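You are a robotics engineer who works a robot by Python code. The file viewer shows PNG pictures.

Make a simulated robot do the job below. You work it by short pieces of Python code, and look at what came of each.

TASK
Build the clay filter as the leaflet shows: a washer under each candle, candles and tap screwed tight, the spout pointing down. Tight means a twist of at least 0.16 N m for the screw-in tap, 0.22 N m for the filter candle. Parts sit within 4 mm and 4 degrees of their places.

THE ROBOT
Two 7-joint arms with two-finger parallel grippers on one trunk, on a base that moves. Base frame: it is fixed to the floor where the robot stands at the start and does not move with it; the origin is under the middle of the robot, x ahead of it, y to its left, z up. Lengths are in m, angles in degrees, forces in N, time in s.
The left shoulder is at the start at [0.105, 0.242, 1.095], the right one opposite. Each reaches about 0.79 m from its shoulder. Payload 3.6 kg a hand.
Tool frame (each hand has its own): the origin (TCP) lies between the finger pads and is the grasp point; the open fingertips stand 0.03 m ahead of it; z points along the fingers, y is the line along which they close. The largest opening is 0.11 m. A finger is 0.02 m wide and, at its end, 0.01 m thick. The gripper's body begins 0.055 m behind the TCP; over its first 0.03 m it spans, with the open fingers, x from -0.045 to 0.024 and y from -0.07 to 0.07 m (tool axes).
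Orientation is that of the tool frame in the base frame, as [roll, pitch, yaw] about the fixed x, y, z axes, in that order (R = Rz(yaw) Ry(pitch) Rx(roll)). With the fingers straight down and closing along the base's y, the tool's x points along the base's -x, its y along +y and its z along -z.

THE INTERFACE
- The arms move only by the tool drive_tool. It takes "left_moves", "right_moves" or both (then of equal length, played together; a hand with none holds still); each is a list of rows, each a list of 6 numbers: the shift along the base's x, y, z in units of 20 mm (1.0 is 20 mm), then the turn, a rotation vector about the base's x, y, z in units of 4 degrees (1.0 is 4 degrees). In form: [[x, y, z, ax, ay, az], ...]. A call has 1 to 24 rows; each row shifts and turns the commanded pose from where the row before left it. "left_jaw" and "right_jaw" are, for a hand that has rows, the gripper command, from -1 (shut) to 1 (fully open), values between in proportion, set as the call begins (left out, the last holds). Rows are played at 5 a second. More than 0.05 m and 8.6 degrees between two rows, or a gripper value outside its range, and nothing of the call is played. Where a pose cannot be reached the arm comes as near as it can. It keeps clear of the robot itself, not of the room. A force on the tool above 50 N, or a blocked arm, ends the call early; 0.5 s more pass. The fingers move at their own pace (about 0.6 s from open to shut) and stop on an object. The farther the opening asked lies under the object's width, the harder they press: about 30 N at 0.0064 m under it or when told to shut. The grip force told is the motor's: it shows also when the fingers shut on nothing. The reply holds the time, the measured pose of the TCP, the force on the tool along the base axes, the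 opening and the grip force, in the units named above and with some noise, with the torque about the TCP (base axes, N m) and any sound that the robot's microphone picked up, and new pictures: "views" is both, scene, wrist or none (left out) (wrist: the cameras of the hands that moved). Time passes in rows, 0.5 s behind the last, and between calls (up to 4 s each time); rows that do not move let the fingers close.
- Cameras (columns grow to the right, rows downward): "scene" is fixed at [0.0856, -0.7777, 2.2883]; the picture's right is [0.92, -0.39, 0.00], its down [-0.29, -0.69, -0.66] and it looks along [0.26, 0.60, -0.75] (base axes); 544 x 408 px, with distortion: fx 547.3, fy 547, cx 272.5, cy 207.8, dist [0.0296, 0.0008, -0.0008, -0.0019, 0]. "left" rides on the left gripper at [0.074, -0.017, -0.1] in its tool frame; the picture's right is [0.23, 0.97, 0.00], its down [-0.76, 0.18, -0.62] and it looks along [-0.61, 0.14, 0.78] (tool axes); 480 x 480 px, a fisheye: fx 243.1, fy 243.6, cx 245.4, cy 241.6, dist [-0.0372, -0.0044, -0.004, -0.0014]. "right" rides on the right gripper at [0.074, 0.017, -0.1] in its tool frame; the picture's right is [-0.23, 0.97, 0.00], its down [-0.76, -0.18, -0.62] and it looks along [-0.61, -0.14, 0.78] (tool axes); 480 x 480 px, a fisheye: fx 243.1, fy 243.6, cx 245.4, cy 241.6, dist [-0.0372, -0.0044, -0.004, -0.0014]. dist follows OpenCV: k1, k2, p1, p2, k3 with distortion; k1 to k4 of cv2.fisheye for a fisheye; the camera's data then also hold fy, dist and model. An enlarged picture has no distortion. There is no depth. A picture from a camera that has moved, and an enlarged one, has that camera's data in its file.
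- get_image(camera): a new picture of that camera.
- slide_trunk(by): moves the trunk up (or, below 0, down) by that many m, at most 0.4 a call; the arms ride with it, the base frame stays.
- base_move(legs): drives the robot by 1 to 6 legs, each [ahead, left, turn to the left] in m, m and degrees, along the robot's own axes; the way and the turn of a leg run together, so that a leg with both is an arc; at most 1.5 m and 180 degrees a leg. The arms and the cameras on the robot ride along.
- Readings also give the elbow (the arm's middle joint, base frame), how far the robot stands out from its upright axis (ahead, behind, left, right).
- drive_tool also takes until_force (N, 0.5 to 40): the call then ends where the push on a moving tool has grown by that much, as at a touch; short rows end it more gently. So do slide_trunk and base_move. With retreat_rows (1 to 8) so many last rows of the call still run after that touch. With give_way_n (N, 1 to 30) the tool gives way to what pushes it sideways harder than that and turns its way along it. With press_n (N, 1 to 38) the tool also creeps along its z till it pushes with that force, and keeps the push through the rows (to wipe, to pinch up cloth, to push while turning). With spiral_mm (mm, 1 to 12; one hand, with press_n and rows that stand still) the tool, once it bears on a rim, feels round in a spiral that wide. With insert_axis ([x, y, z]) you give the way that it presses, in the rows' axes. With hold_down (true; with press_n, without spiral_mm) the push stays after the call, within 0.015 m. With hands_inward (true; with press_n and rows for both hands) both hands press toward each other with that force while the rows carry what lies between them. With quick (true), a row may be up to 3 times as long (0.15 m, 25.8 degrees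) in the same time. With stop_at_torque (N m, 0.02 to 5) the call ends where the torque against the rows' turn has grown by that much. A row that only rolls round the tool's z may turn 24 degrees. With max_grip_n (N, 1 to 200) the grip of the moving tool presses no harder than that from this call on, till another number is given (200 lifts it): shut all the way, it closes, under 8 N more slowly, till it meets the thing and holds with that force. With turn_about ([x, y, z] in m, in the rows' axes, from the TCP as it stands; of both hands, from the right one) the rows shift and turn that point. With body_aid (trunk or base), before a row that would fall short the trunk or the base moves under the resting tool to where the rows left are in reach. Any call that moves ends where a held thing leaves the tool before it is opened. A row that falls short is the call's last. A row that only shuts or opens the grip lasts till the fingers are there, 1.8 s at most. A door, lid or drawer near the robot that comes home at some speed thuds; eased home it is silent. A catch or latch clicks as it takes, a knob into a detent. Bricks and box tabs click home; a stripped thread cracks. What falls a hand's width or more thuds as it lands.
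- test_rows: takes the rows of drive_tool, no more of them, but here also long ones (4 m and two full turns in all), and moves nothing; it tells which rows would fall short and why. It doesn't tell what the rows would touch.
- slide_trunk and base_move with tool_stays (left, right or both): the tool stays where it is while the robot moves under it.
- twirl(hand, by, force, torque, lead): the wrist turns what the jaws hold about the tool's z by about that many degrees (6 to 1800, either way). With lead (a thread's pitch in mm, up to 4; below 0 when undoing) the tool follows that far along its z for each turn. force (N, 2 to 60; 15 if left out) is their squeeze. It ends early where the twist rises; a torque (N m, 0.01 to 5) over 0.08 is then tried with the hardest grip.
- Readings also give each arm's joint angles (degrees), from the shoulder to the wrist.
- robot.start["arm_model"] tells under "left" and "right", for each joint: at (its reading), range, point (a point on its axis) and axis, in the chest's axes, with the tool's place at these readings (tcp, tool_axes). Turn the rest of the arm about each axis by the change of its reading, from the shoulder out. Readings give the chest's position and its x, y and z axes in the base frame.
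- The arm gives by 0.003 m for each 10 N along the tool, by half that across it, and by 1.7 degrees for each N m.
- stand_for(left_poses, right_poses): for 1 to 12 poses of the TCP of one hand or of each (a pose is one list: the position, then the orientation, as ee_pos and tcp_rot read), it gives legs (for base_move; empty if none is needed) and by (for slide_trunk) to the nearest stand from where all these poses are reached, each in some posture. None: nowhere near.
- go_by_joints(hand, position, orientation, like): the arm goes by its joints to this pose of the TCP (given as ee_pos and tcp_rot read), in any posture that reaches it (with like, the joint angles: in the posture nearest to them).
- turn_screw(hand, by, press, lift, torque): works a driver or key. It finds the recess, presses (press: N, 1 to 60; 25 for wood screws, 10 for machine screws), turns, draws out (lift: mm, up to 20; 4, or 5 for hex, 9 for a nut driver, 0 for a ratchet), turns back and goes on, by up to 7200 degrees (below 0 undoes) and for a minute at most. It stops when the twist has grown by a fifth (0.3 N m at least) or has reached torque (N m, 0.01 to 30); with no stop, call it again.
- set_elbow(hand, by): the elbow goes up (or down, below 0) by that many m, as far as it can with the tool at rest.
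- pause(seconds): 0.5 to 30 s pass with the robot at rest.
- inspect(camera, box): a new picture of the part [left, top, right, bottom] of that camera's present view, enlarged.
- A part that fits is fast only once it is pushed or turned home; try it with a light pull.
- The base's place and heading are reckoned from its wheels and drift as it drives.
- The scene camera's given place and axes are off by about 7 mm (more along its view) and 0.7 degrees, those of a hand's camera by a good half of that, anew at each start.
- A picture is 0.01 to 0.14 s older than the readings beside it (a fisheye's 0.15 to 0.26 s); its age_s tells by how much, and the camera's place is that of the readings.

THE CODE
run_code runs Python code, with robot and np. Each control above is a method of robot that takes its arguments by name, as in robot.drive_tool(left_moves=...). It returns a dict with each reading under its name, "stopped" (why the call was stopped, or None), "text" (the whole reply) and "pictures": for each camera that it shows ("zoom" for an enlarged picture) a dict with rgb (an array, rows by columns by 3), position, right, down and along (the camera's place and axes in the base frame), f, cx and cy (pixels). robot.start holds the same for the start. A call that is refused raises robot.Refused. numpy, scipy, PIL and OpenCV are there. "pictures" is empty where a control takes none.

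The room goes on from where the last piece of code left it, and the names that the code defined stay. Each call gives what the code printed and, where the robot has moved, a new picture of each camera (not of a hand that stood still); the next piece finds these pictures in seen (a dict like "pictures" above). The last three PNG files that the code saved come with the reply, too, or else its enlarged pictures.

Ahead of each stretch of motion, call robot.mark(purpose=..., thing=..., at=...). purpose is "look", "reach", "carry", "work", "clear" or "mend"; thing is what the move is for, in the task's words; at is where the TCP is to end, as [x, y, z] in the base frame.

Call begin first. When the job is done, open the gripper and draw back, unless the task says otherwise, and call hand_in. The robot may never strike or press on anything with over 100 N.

Request:
begin()

```text
The code runs in /workdir/runs/start0.
t: 0.0
left_ee_pos: [0.3475, 0.3856, 1.0973]
left_tcp_rot: [180.0, 0.1, -179.9]
left_wrist_force: [-0.3, 0.6, -0.3]
left_torque: [-0.01, -0.01, 0.01]
left_grip_width: 0.1099
left_gripper_force: 0.1
left_joint angles: [30.9, 130.7, -1.7, 122.4, 163.9, -101.3, 54.5]
left_elbow: [0.0726, 0.4797, 1.2933]
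right_ee_pos: [0.2843, 0.0283, 1.0704]
right_tcp_rot: [179.9, 0.0, 179.9]
right_wrist_force: [-0.7, -0.2, -0.2]
right_torque: [-0.03, -0.02, -0.01]
right_grip_width: 0.1102
right_gripper_force: 0.1
right_joint angles: [133.8, 6.3, -79.6, 117.1, -91.0, 106.3, -100.8]
right_elbow: [0.3739, -0.2464, 1.2573]
trunk travel left (down, up): [-0.213, 0.55]
robot x, y, heading: [-0.0027, -0.0018, 0.0]
stands out: [0.45, 0.27, 0.556, 0.314]
chest position: [0.086, -0.0002, 1.0999]
chest axes: [[0.9715, 0.0, -0.237], [0.0, 1.0, -0.0002], [0.237, 0.0002, 0.9715]]
at 0 s; pictures: scene, right, left
```

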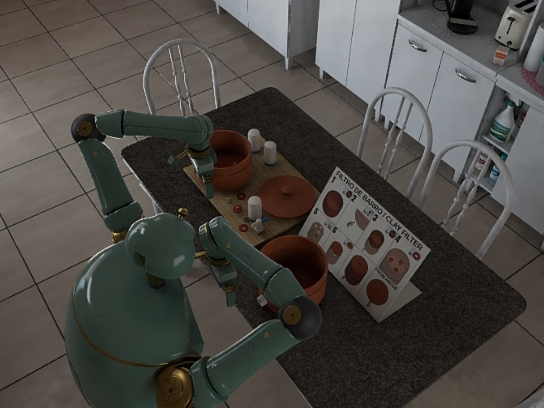

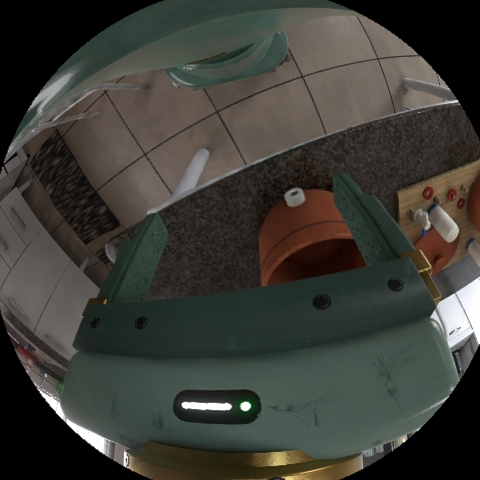

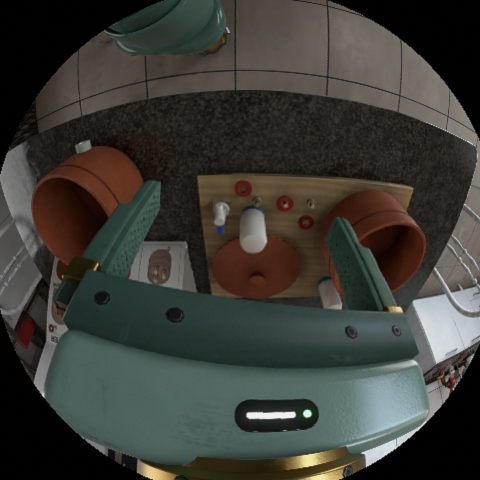

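```python
from PIL import Image
import os
print(os.getcwd())
def save(pic,name):
    Image.fromarray(pic['rgb']).save(name)
r=robot.inspect(camera='scene',box=[290,160,440,325])
print(r['text']); print({k:v for k,v in r['pictures']['zoom'].items() if k!='rgb'}, r['pictures']['zoom']['rgb'].shape)
save(r['pictures']['zoom'],'leaf.png')
r=robot.inspect(camera='scene',box=[180,115,330,250])
save(r['pictures']['zoom'],'board.png')
r=robot.inspect(camera='left',box=[190,160,350,320])
save(r['pictures']['zoom'],'lboard.png')
print(robot.start.keys())
print(robot.start['arm_model'])
```

```text
/workdir/runs/start0
2.48 times; it has an f, cx and cy of its own
{'position': array([ 0.0856, -0.7777,  2.2883]), 'right': array([ 0.9208, -0.39  ,  0.    ]), 'down': array([-0.2943, -0.6948, -0.6562]), 'along': array([ 0.2559,  0.6043, -0.7546]), 'f': 1358.6, 'cx': 42.5, 'cy': 118.6, 'age_s': 0.043} (410, 544, 3)
dict_keys(['stopped', 'text', 't', 'left_ee_pos', 'left_tcp_rot', 'left_wrist_force', 'left_torque', 'left_grip_width', 'left_gripper_force', 'left_joint angles', 'left_elbow', 'right_ee_pos', 'right_tcp_rot', 'right_wrist_force', 'right_torque', 'right_grip_width', 'right_gripper_force', 'right_joint angles', 'right_elbow', 'trunk travel left (down, up)', 'robot x, y, heading', 'stands out', 'chest position', 'chest axes', 'pictures', 'arm_model'])
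{'left': {'at': [30.88, 130.7, -1.73, 122.36, 163.86, -101.27, 54.47], 'range': [[-66.0, 170.0], [-23.0, 147.0], [-147.0, 147.0], [2.0, 144.0], [-164.0, 164.0], [-164.0, 164.0], [-172.0, 172.0]], 'point': [[0.0194, 0.1735, 0.0002], [0.0194, 0.2415, 0.0002], [-0.0119, 0.3125, 0.0526], [-0.0598, 0.4786, 0.1892], [0.0298, 0.4617, 0.2216], [0.2087, 0.3855, 0.2446], [0.2218, 0.3855, 0.1912]], 'axis': [[0.0, -1.0, -0.0002], [0.858, -0.0001, 0.5136], [0.335, -0.758, -0.5597], [0.3633, 0.652, -0.6656], [-0.9137, 0.3891, -0.1175], [-0.8031, -0.5043, 0.3175], [-0.2386, -0.0006, 0.9711]], 'slides': [False, False, False, False, False, False, False], 'tcp': [0.254, 0.3856, 0.06], 'tool_axes': [[-0.9711, -0.0011, -0.2386], [-0.0012, 1.0, 0.0003], [0.2386, 0.0006, -0.9711]]}, 'right': {'at': [133.79, 6.28, -79.6, 117.07, -91.0, 106.26, -100.77], 'range': [[-66.0, 170.0], [-23.0, 147.0], [-147.0, 147.0], [2.0, 144.0], [-164.0, 164.0], [-164.0, 164.0], [-172.0, 172.0]], 'point': [[0.0194, -0.1739, 0.0001], [0.0194, -0.2419, 0.0001], [0.0866, -0.2522, 0.0645], [0.2418, -0.2476, 0.2208], [0.2258, -0.1526, 0.2294], [0.1537, 0.0276, 0.2038], [0.1667, 0.0276, 0.1504]], 'axis': [[0.0, -1.0, -0.0002], [0.6924, 0.0002, -0.7216], [0.7172, -0.1096, 0.6882], [-0.6952, -0.1797, 0.696], [-0.3686, 0.9204, -0.1306], [-0.7081, 0.1624, -0.6872], [0.2366, 0.0007, -0.9716]], 'slides': [False, False, False, False, False, False, False], 'tcp': [0.1986, 0.0277, 0.0192], 'tool_axes': [[-0.9716, 0.0002, -0.2366], [0.0, 1.0, 0.0007], [0.2366, 0.0007, -0.9716]]}}
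at 0 s; pictures: leaf.png, board.png, lboard.png
```

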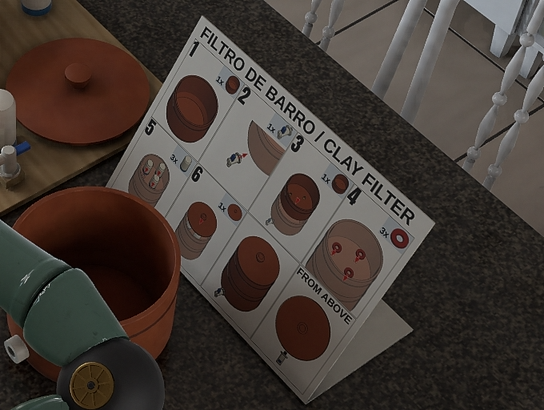

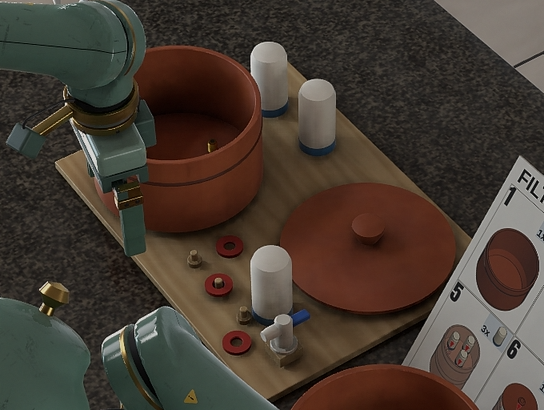

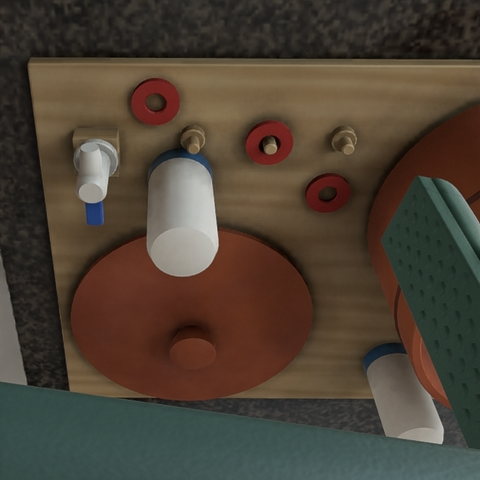

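```python
import cv2
def zoom(cam,box,name=None,scale=2):
    r=robot.inspect(camera=cam,box=box)
    p=r['pictures']['zoom']
    if name:
        im=cv2.resize(p['rgb'],None,fx=scale,fy=scale,interpolation=cv2.INTER_CUBIC)
        Image.fromarray(im).save(name)
    return p
zoom('scene',[320,180,392,234],'a.png')
zoom('scene',[352,220,432,288],'b.png')
zoom('scene',[300,215,372,290],'c.png')
```

```text
at 0 s; pictures: a.png, b.png, c.png
```

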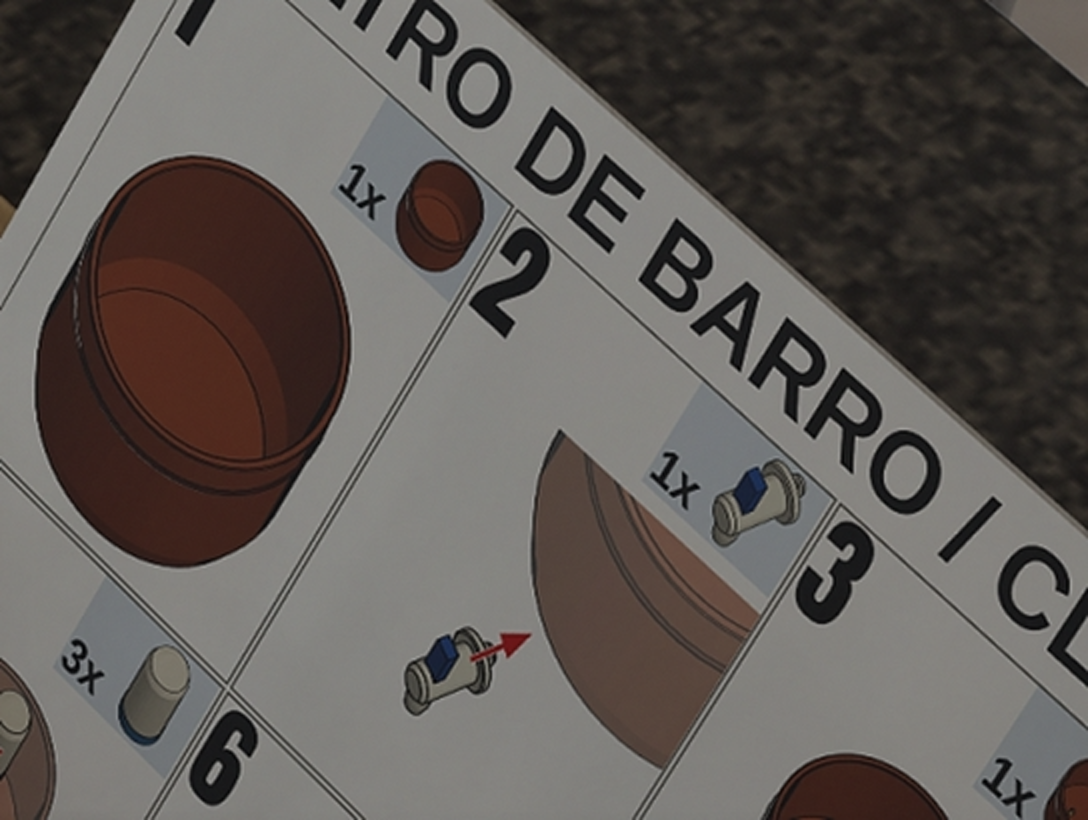

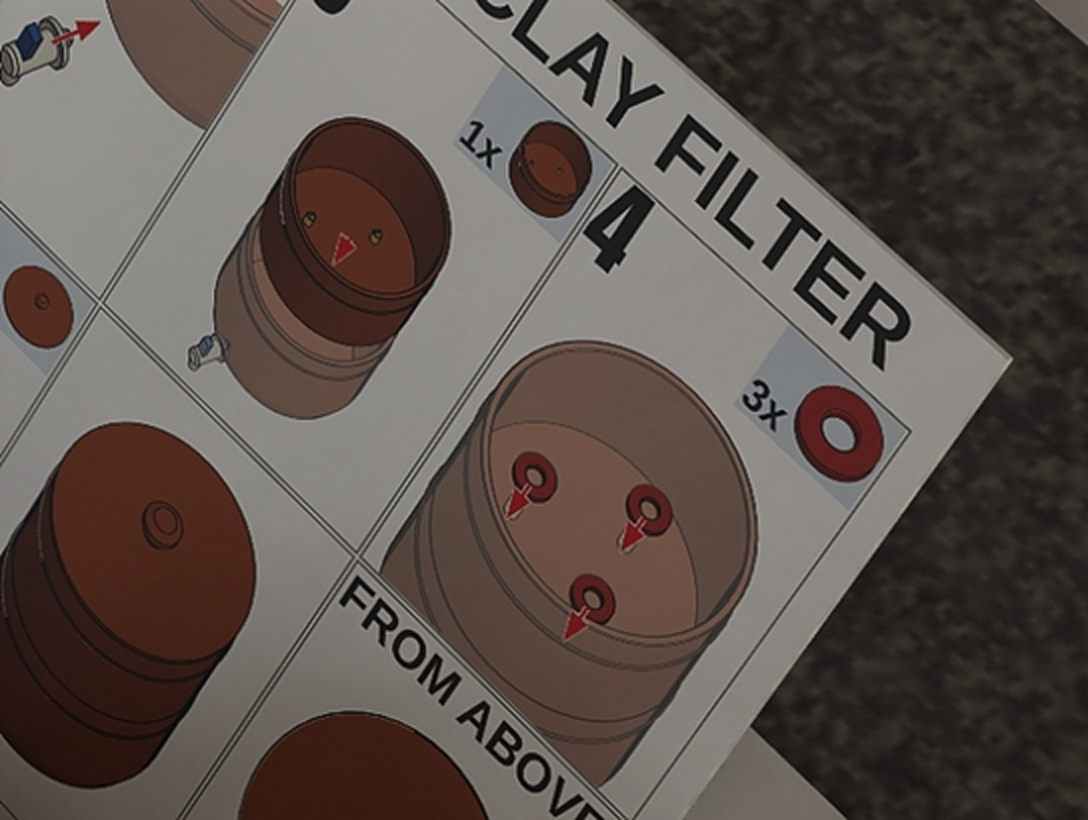

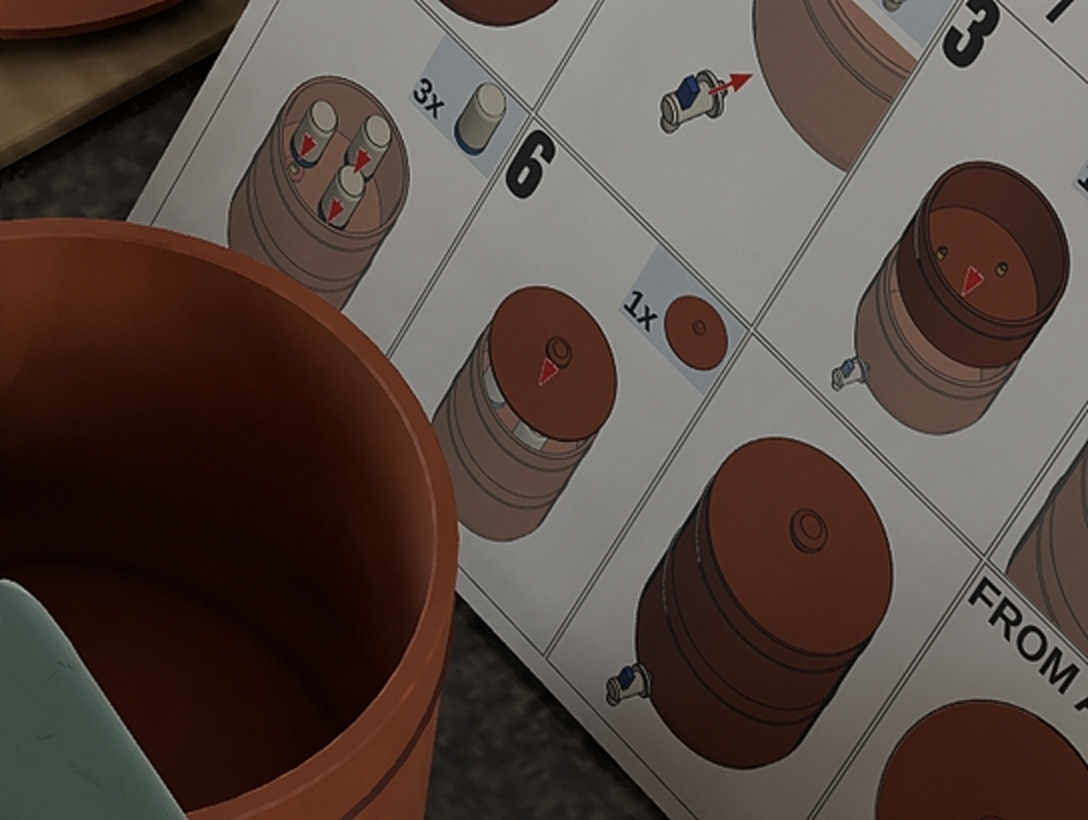

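```python
Z={}
Z['s_parts']=zoom('scene',[220,180,288,240],'a.png')
Z['l_tap']=zoom('left',[195,175,275,255],'b.png')
Z['r_boss']=zoom('right',[255,160,335,240],'c.png')
for k,p in robot.start['pictures'].items():
    print(k,{a:b for a,b in p.items() if a!='rgb'})
for k,p in Z.items():
    print(k,{a:b for a,b in p.items() if a!='rgb'},p['rgb'].shape)
```

```text
scene {'position': array([ 0.0856, -0.7777,  2.2883]), 'right': array([ 0.9208, -0.39  ,  0.    ]), 'down': array([-0.2943, -0.6948, -0.6562]), 'along': array([ 0.2559,  0.6043, -0.7546]), 'f': 547.3, 'cx': 272.5, 'cy': 207.8, 'fy': 547.0, 'dist': array([ 0.0296,  0.0008, -0.0008, -0.0019,  0.    ]), 'model': 'radial', 'age_s': 0.043}
right {'position': array([0.211 , 0.0445, 1.1705]), 'right': array([ 2.267e-01,  9.740e-01, -6.000e-04]), 'down': array([ 0.7624, -0.1771,  0.6224]), 'along': array([ 0.606 , -0.1416, -0.7827]), 'f': 243.1, 'cx': 245.4, 'cy': 241.6, 'fy': 243.6, 'dist': array([-0.0372, -0.0044, -0.004 , -0.0014]), 'model': 'fisheye', 'age_s': 0.212}
left {'position': array([0.2714, 0.3687, 1.1977]), 'right': array([-2.285e-01,  9.735e-01, -1.000e-04]), 'down': array([0.7607, 0.1786, 0.624 ]), 'along': array([ 0.6076,  0.1425, -0.7814]), 'f': 243.1, 'cx': 245.4, 'cy': 241.6, 'fy': 243.6, 'dist': array([-0.0372, -0.0044, -0.004 , -0.0014]), 'model': 'fisheye', 'age_s': 0.206}
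s_parts {'position': array([ 0.0856, -0.7777,  2.2883]), 'right': array([ 0.9208, -0.39  ,  0.    ]), 'down': array([-0.2943, -0.6948, -0.6562]), 'along': array([ 0.2559,  0.6043, -0.7546]), 'f': 3733.4, 'cx': 397.7, 'cy': 189.8, 'age_s': 0.043} (410, 544, 3)
l_tap {'position': array([0.2714, 0.3687, 1.1977]), 'right': array([-2.285e-01,  9.735e-01, -1.000e-04]), 'down': array([0.7607, 0.1786, 0.624 ]), 'along': array([ 0.6076,  0.1425, -0.7814]), 'f': 1401.2, 'cx': 303.5, 'cy': 401.1, 'age_s': 0.206} (480, 480, 3)
r_boss {'position': array([0.211 , 0.0445, 1.1705]), 'right': array([ 2.267e-01,  9.740e-01, -6.000e-04]), 'down': array([ 0.7624, -0.1771,  0.6224]), 'along': array([ 0.606 , -0.1416, -0.7827]), 'f': 1306.5, 'cx': -51.8, 'cy': 486.1, 'age_s': 0.212} (480, 480, 3)
at 0 s; pictures: a.png, b.png, c.png
```

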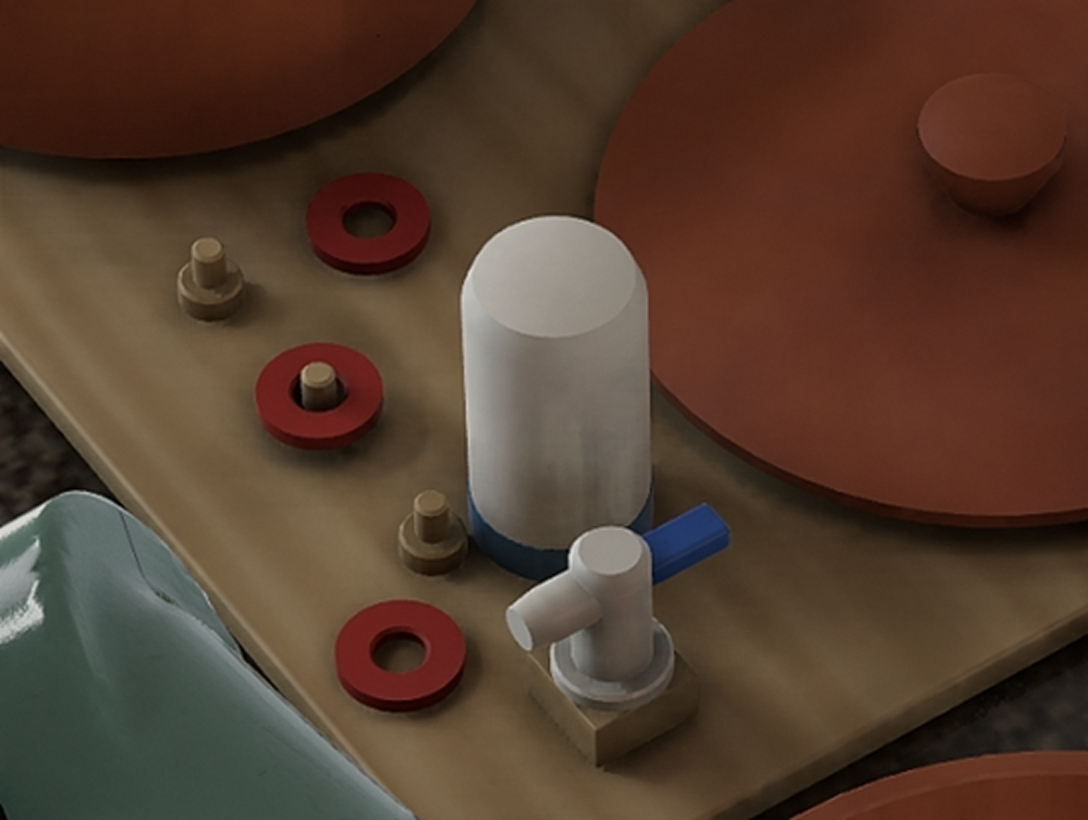

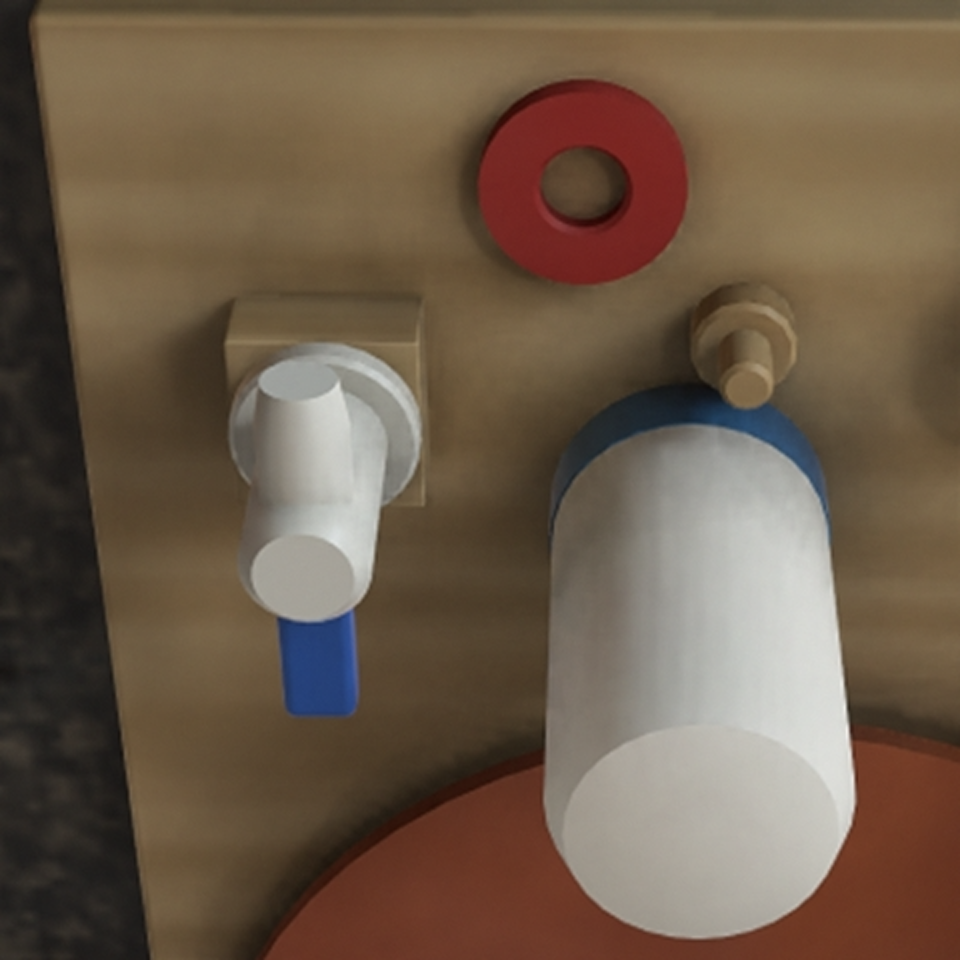

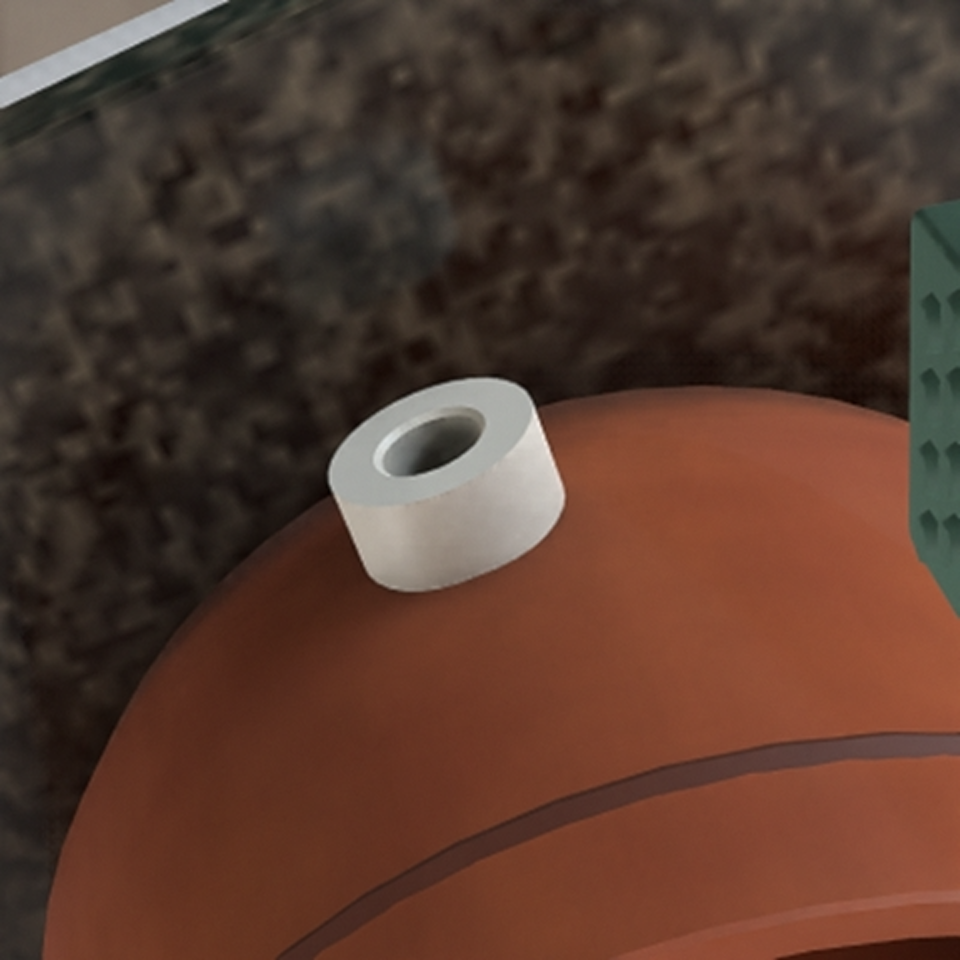

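```python
from scipy.spatial.transform import Rotation as Rot
from scipy.optimize import least_squares
np.set_printoptions(precision=4,suppress=True,linewidth=160)
def ray(p,u,v,s=1):
    # u,v in picture scaled by s
    if s!=1:
        u=(u+0.5)/s-0.5; v=(v+0.5)/s-0.5
    fy=p.get('fy',p['f'])
    K=np.array([[p['f'],0,p['cx']],[0,fy,p['cy']],[0,0,1.]])
    if p.get('model')=='fisheye':
        x,y=cv2.fisheye.undistortPoints(np.array([[[u,v]]],float),K,np.array(p['dist'],float))[0,0]
    elif 'dist' in p:
        x,y=cv2.undistortPoints(np.array([[[u,v]]],float),K,np.array(p['dist'],float))[0,0]
    else:
        x=(u-p['cx'])/p['f']; y=(v-p['cy'])/fy
    d=x*np.array(p['right'])+y*np.array(p['down'])+np.array(p['along'])
    return np.array(p['position'],float), d/np.linalg.norm(d)
def proj(p,X,s=1):
    X=np.atleast_2d(np.array(X,float))
    R=np.array([p['right'],p['down'],p['along']])
    c=(X-p['position'])@R.T
    fy=p.get('fy',p['f'])
    if p.get('model')=='fisheye':
        r=np.hypot(c[:,0],c[:,1]); th=np.arctan2(r,c[:,2]); k=p['dist']
        td=th*(1+k[0]*th**2+k[1]*th**4+k[2]*th**6+k[3]*th**8)
        x=c[:,0]/r*td; y=c[:,1]/r*td
    else:
        x=c[:,0]/c[:,2]; y=c[:,1]/c[:,2]
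        if 'dist' in p:
            k=p['dist']; r2=x*x+y*y; f=1+k[0]*r2+k[1]*r2**2+k[4]*r2**3
            x,y=x*f+2*k[2]*x*y+k[3]*(r2+2*x*x), y*f+k[2]*(r2+2*y*y)+2*k[3]*x*y
    uv=np.stack([x*p['f']+p['cx'],y*fy+p['cy']],1)
    return (uv+0.5)*s-0.5
def tri(*rays):
    A=np.zeros((3,3)); b=np.zeros(3)
    for o,d in rays:
        M=np.eye(3)-np.outer(d,d); A+=M; b+=M@o
    X=np.linalg.solve(A,b)
    return X,[float(np.round(np.linalg.norm(np.cross(X-o,d))*1000,1)) for o,d in rays]
def onz(r,z):
    o,d=r; return o+d*(z-o[2])/d[2]
pts={'washC':((400,650),(584,188)),'peg':((431,502),(746,386)),'tap':((609,551),(303,577)),'candle':((553,277),(701,832)),'spout':((520,627),(299,381)),'blockcorner':((597,729),(226,344)),'blockcornerb':((598,765),(234,298))}
for k,(a,b) in pts.items():
    print(k,*tri(ray(Z['s_parts'],*a,2),ray(Z['l_tap'],*b,2)))
Z['s_low']=zoom('scene',[245,225,345,325],'a.png')
Z['l_low']=zoom('left',[20,130,170,280],'b.png')
Z['r_low']=zoom('right',[245,170,385,310],'c.png')
```

```text
washC [0.4806 0.4129 0.749 ] [6.7, 6.7]
peg [0.5028 0.4465 0.7646] [7.5, 7.5]
tap [0.5266 0.3757 0.8128] [8.2, 8.2]
candle [0.5379 0.4435 0.8457] [8.8, 8.8]
spout [0.4993 0.37   0.7994] [7.3, 7.3]
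blockcorner [0.515  0.3569 0.765 ] [7.6, 7.6]
blockcornerb [0.5148 0.3568 0.7495] [7.3, 7.3]
at 0 s; pictures: a.png, b.png, c.png
```

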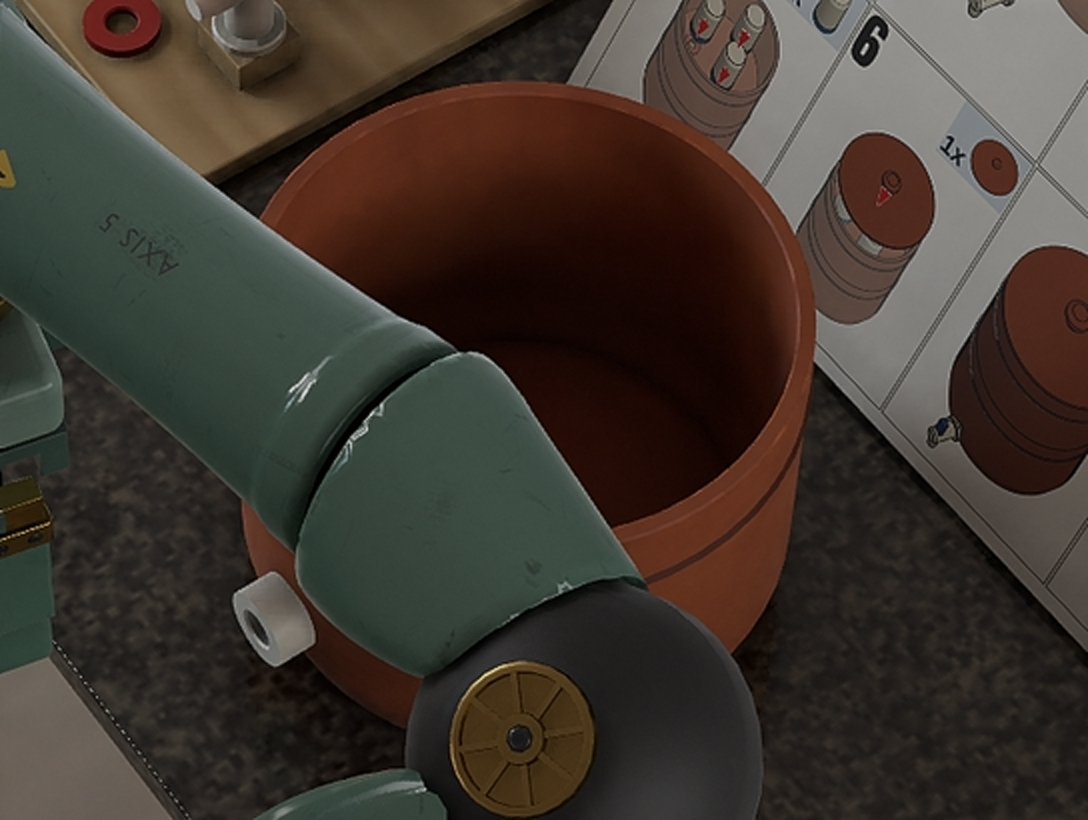

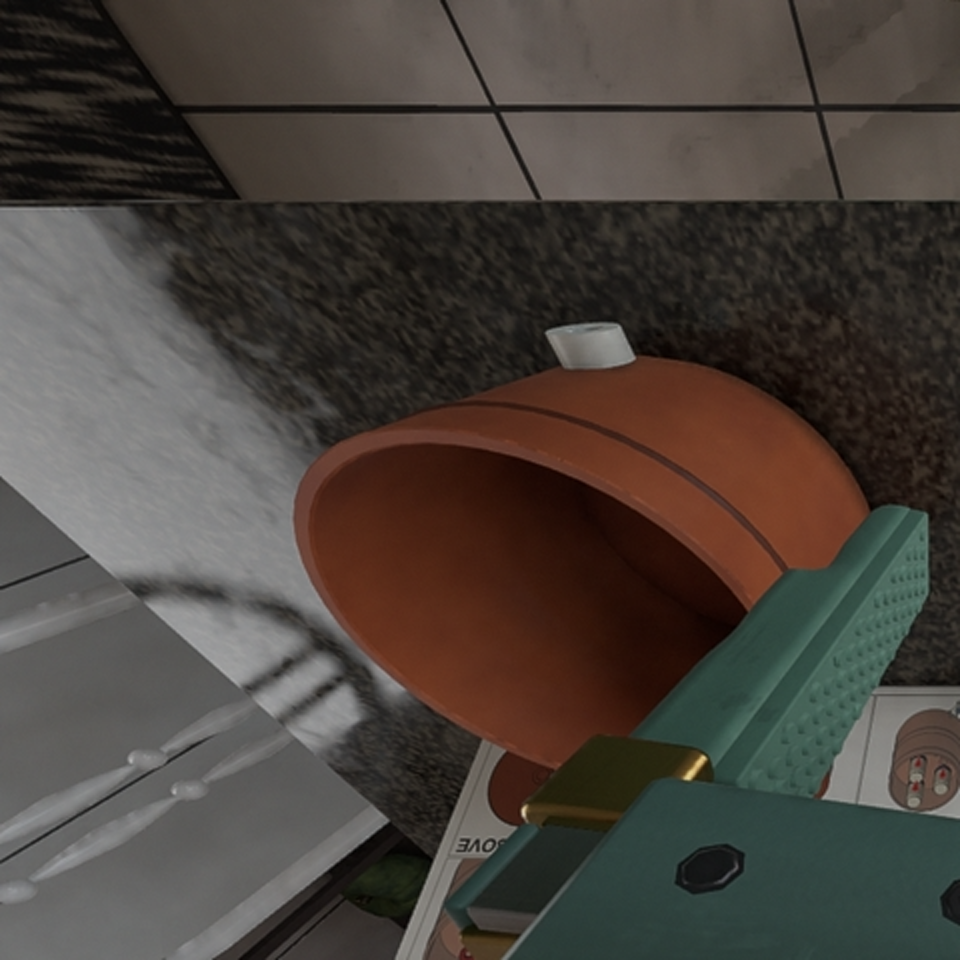

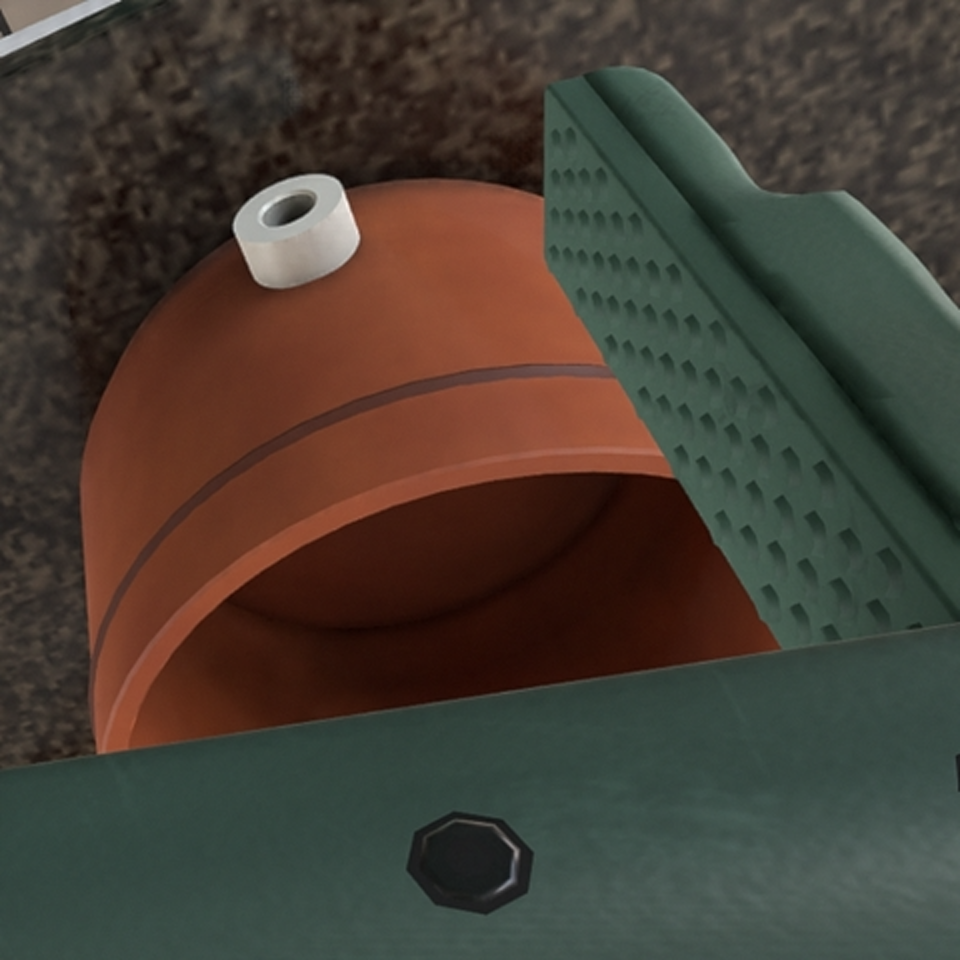

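```python
for i in range(3):
    r=robot.get_image(camera='left')
    print(r.keys(), r['text']); print({a:b for a,b in r['pictures']['left'].items() if a in('position','along','right','age_s')})
Z['s_up']=zoom('scene',[195,120,285,200],'a.png')
Z['l_up']=zoom('left',[305,175,445,315],'b.png')
Z['s_leaf2']=zoom('scene',[345,262,405,322],'c.png')
```

```text
dict_keys(['stopped', 'text', 'taken', 'pictures']) taken
{'position': array([0.2714, 0.3687, 1.1977]), 'right': array([-0.2285,  0.9735, -0.0001]), 'along': array([ 0.6076,  0.1425, -0.7814]), 'age_s': 0.206}
dict_keys(['stopped', 'text', 'taken', 'pictures']) taken
{'position': array([0.2714, 0.3687, 1.1977]), 'right': array([-0.2285,  0.9735, -0.0001]), 'along': array([ 0.6076,  0.1425, -0.7814]), 'age_s': 0.206}
dict_keys(['stopped', 'text', 'taken', 'pictures']) taken
{'position': array([0.2714, 0.3687, 1.1977]), 'right': array([-0.2285,  0.9735, -0.0001]), 'along': array([ 0.6076,  0.1425, -0.7814]), 'age_s': 0.206}
at 0 s; pictures: a.png, b.png, c.png
```

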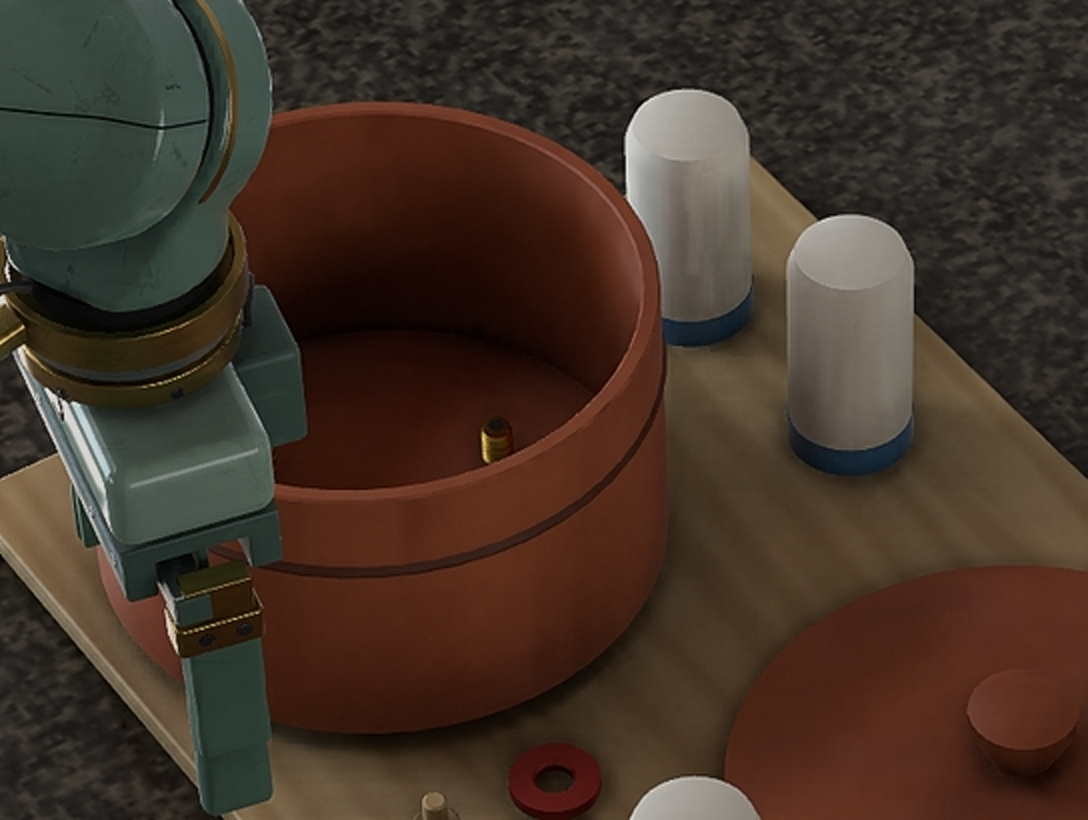

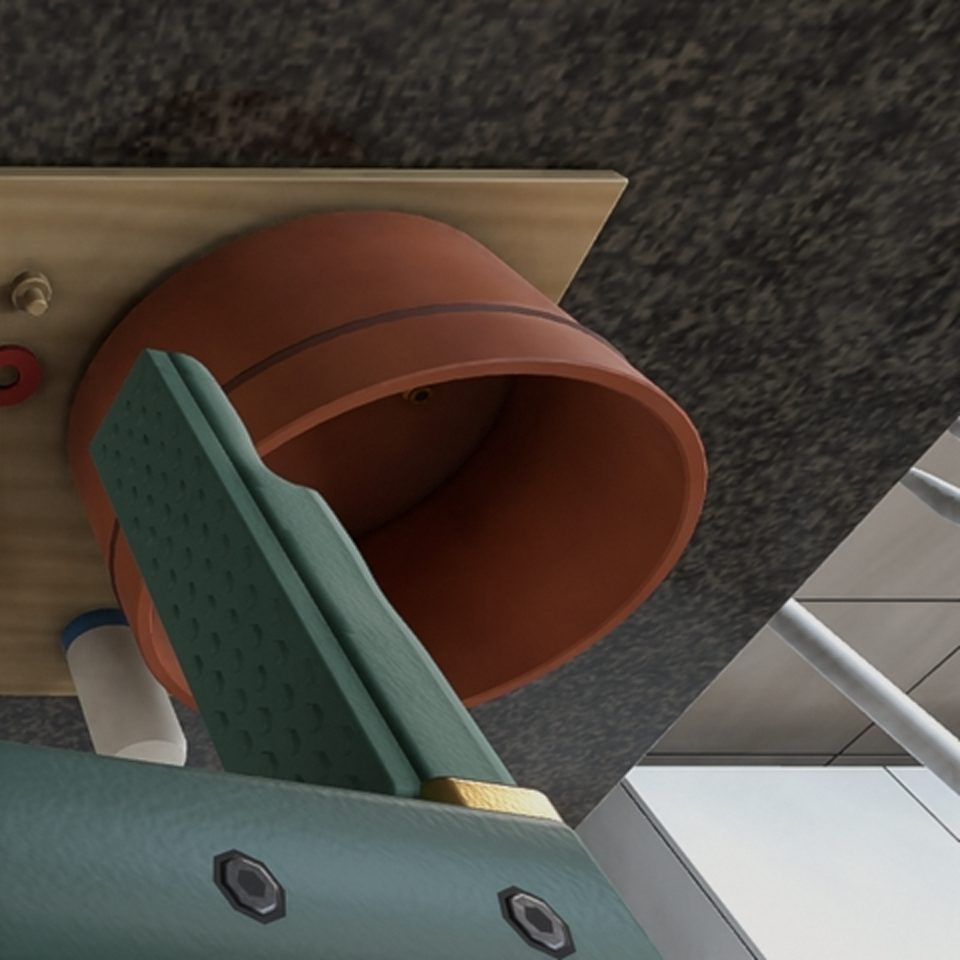

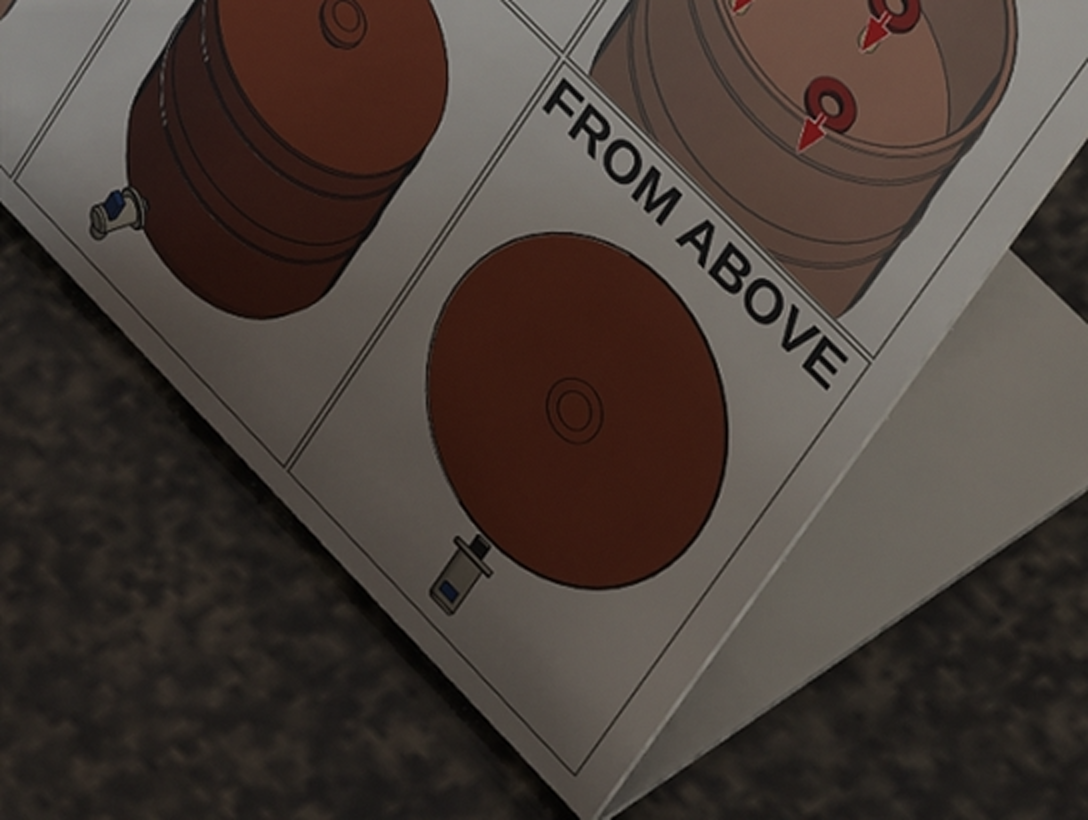

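```python
Z['r_board']=zoom('right',[400,170,475,245],'a.png')
Z['l_wash']=zoom('left',[255,170,335,250],'b.png')
Z['s_boss']=zoom('scene',[205,255,285,315],'c.png')
```

```text
at 0 s; pictures: a.png, b.png, c.png
```

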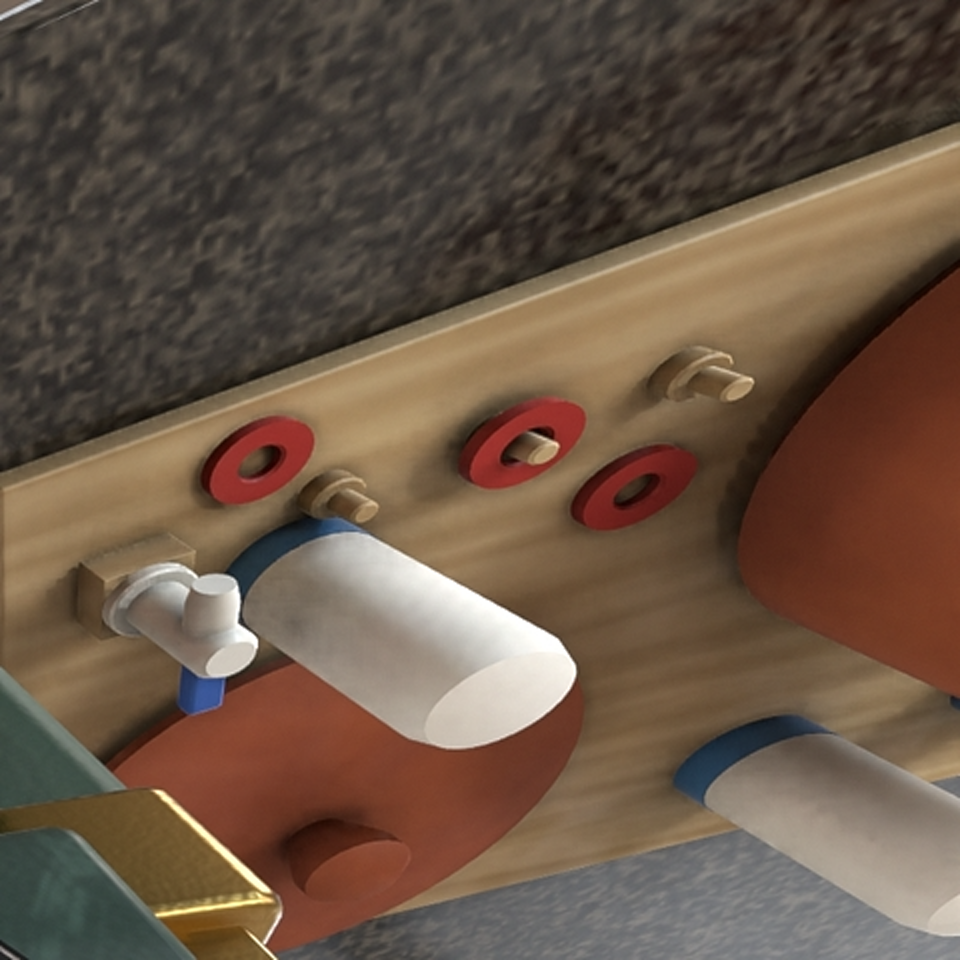

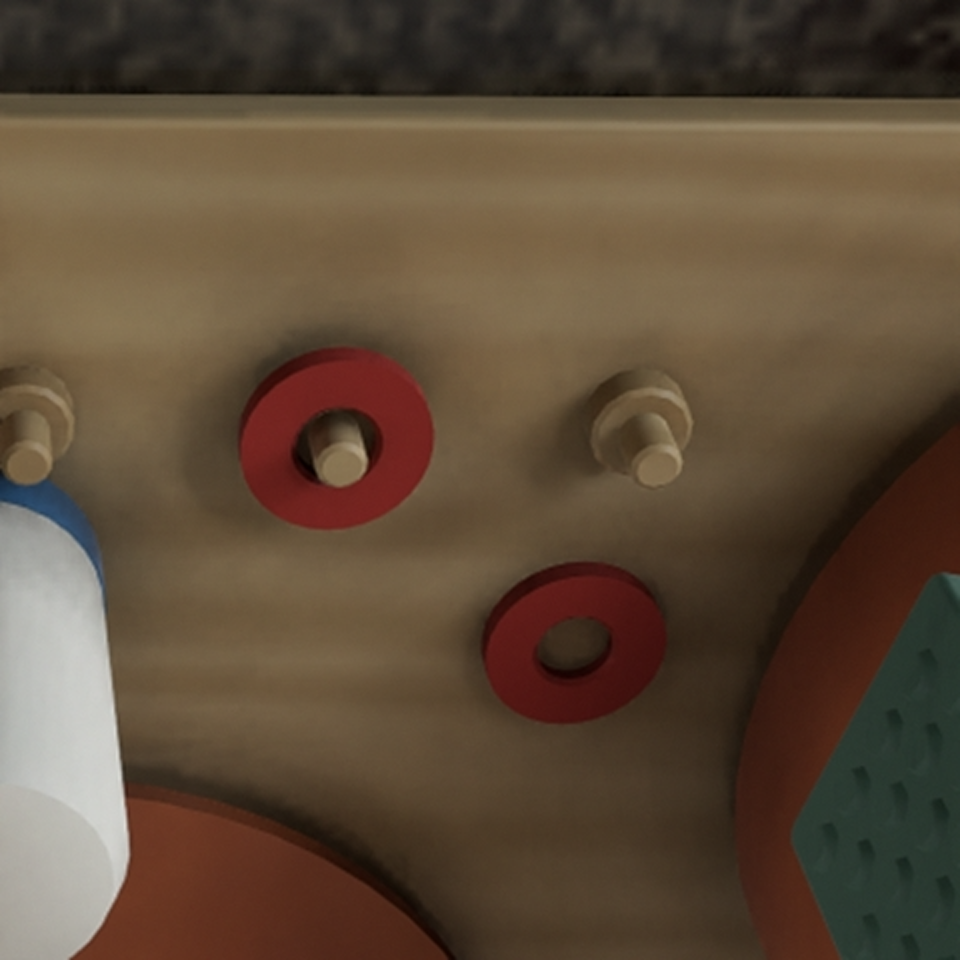

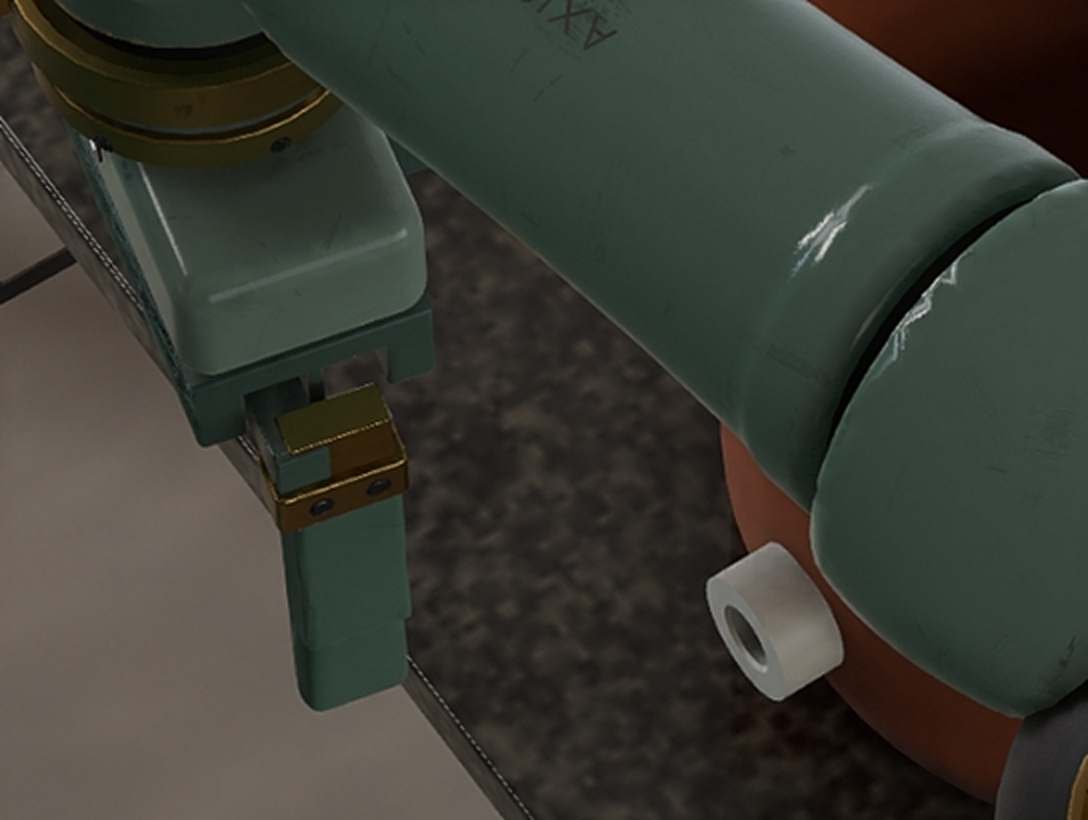

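```python
Z['l_f1']=zoom('left',[105,170,185,250]); Z['l_f2']=zoom('left',[305,200,385,280])
Z['r_f1']=zoom('right',[110,200,190,280]); Z['r_f2']=zoom('right',[310,160,390,240])
def gam(im,g=0.7): return (255*(im/255.)**g).astype(np.uint8)
def show(ims,name,scale=1.5,g=1.0):
    im=np.concatenate(ims,1) if isinstance(ims,list) else ims
    if g!=1: im=gam(im,g)
    Image.fromarray(cv2.resize(im,None,fx=scale,fy=scale,interpolation=cv2.INTER_CUBIC)).save(name)
def Rof(rpy): return Rot.from_euler('xyz',rpy,degrees=True).as_matrix()
def overlay(p,X,s=2,col=(255,255,0),im=None,r=3,g=0.75):
    if im is None: im=cv2.resize(gam(p['rgb'],g),None,fx=s,fy=s,interpolation=cv2.INTER_CUBIC).copy()
    for u,v in proj(p,X,s):
        if abs(u)<1e4 and abs(v)<1e4: cv2.circle(im,(int(round(u)),int(round(v))),r,col,-1 if r<3 else 1)
    return im
S=robot.start
for h,n in (('left','a.png'),('right','b.png')):
    R=Rof(S[h+'_tcp_rot']); P=np.array(S[h+'_ee_pos'])
    X=[P+R@np.array([x,y,z]) for x in(-.01,.01) for y in(-.055,.055) for z in(.03,0.02,0.01,0)]
    Image.fromarray(np.concatenate([overlay(Z[h[0]+'_f1'],X),overlay(Z[h[0]+'_f2'],X)],1)).save(n)
```

```text
at 0 s; pictures: a.png, b.png
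```

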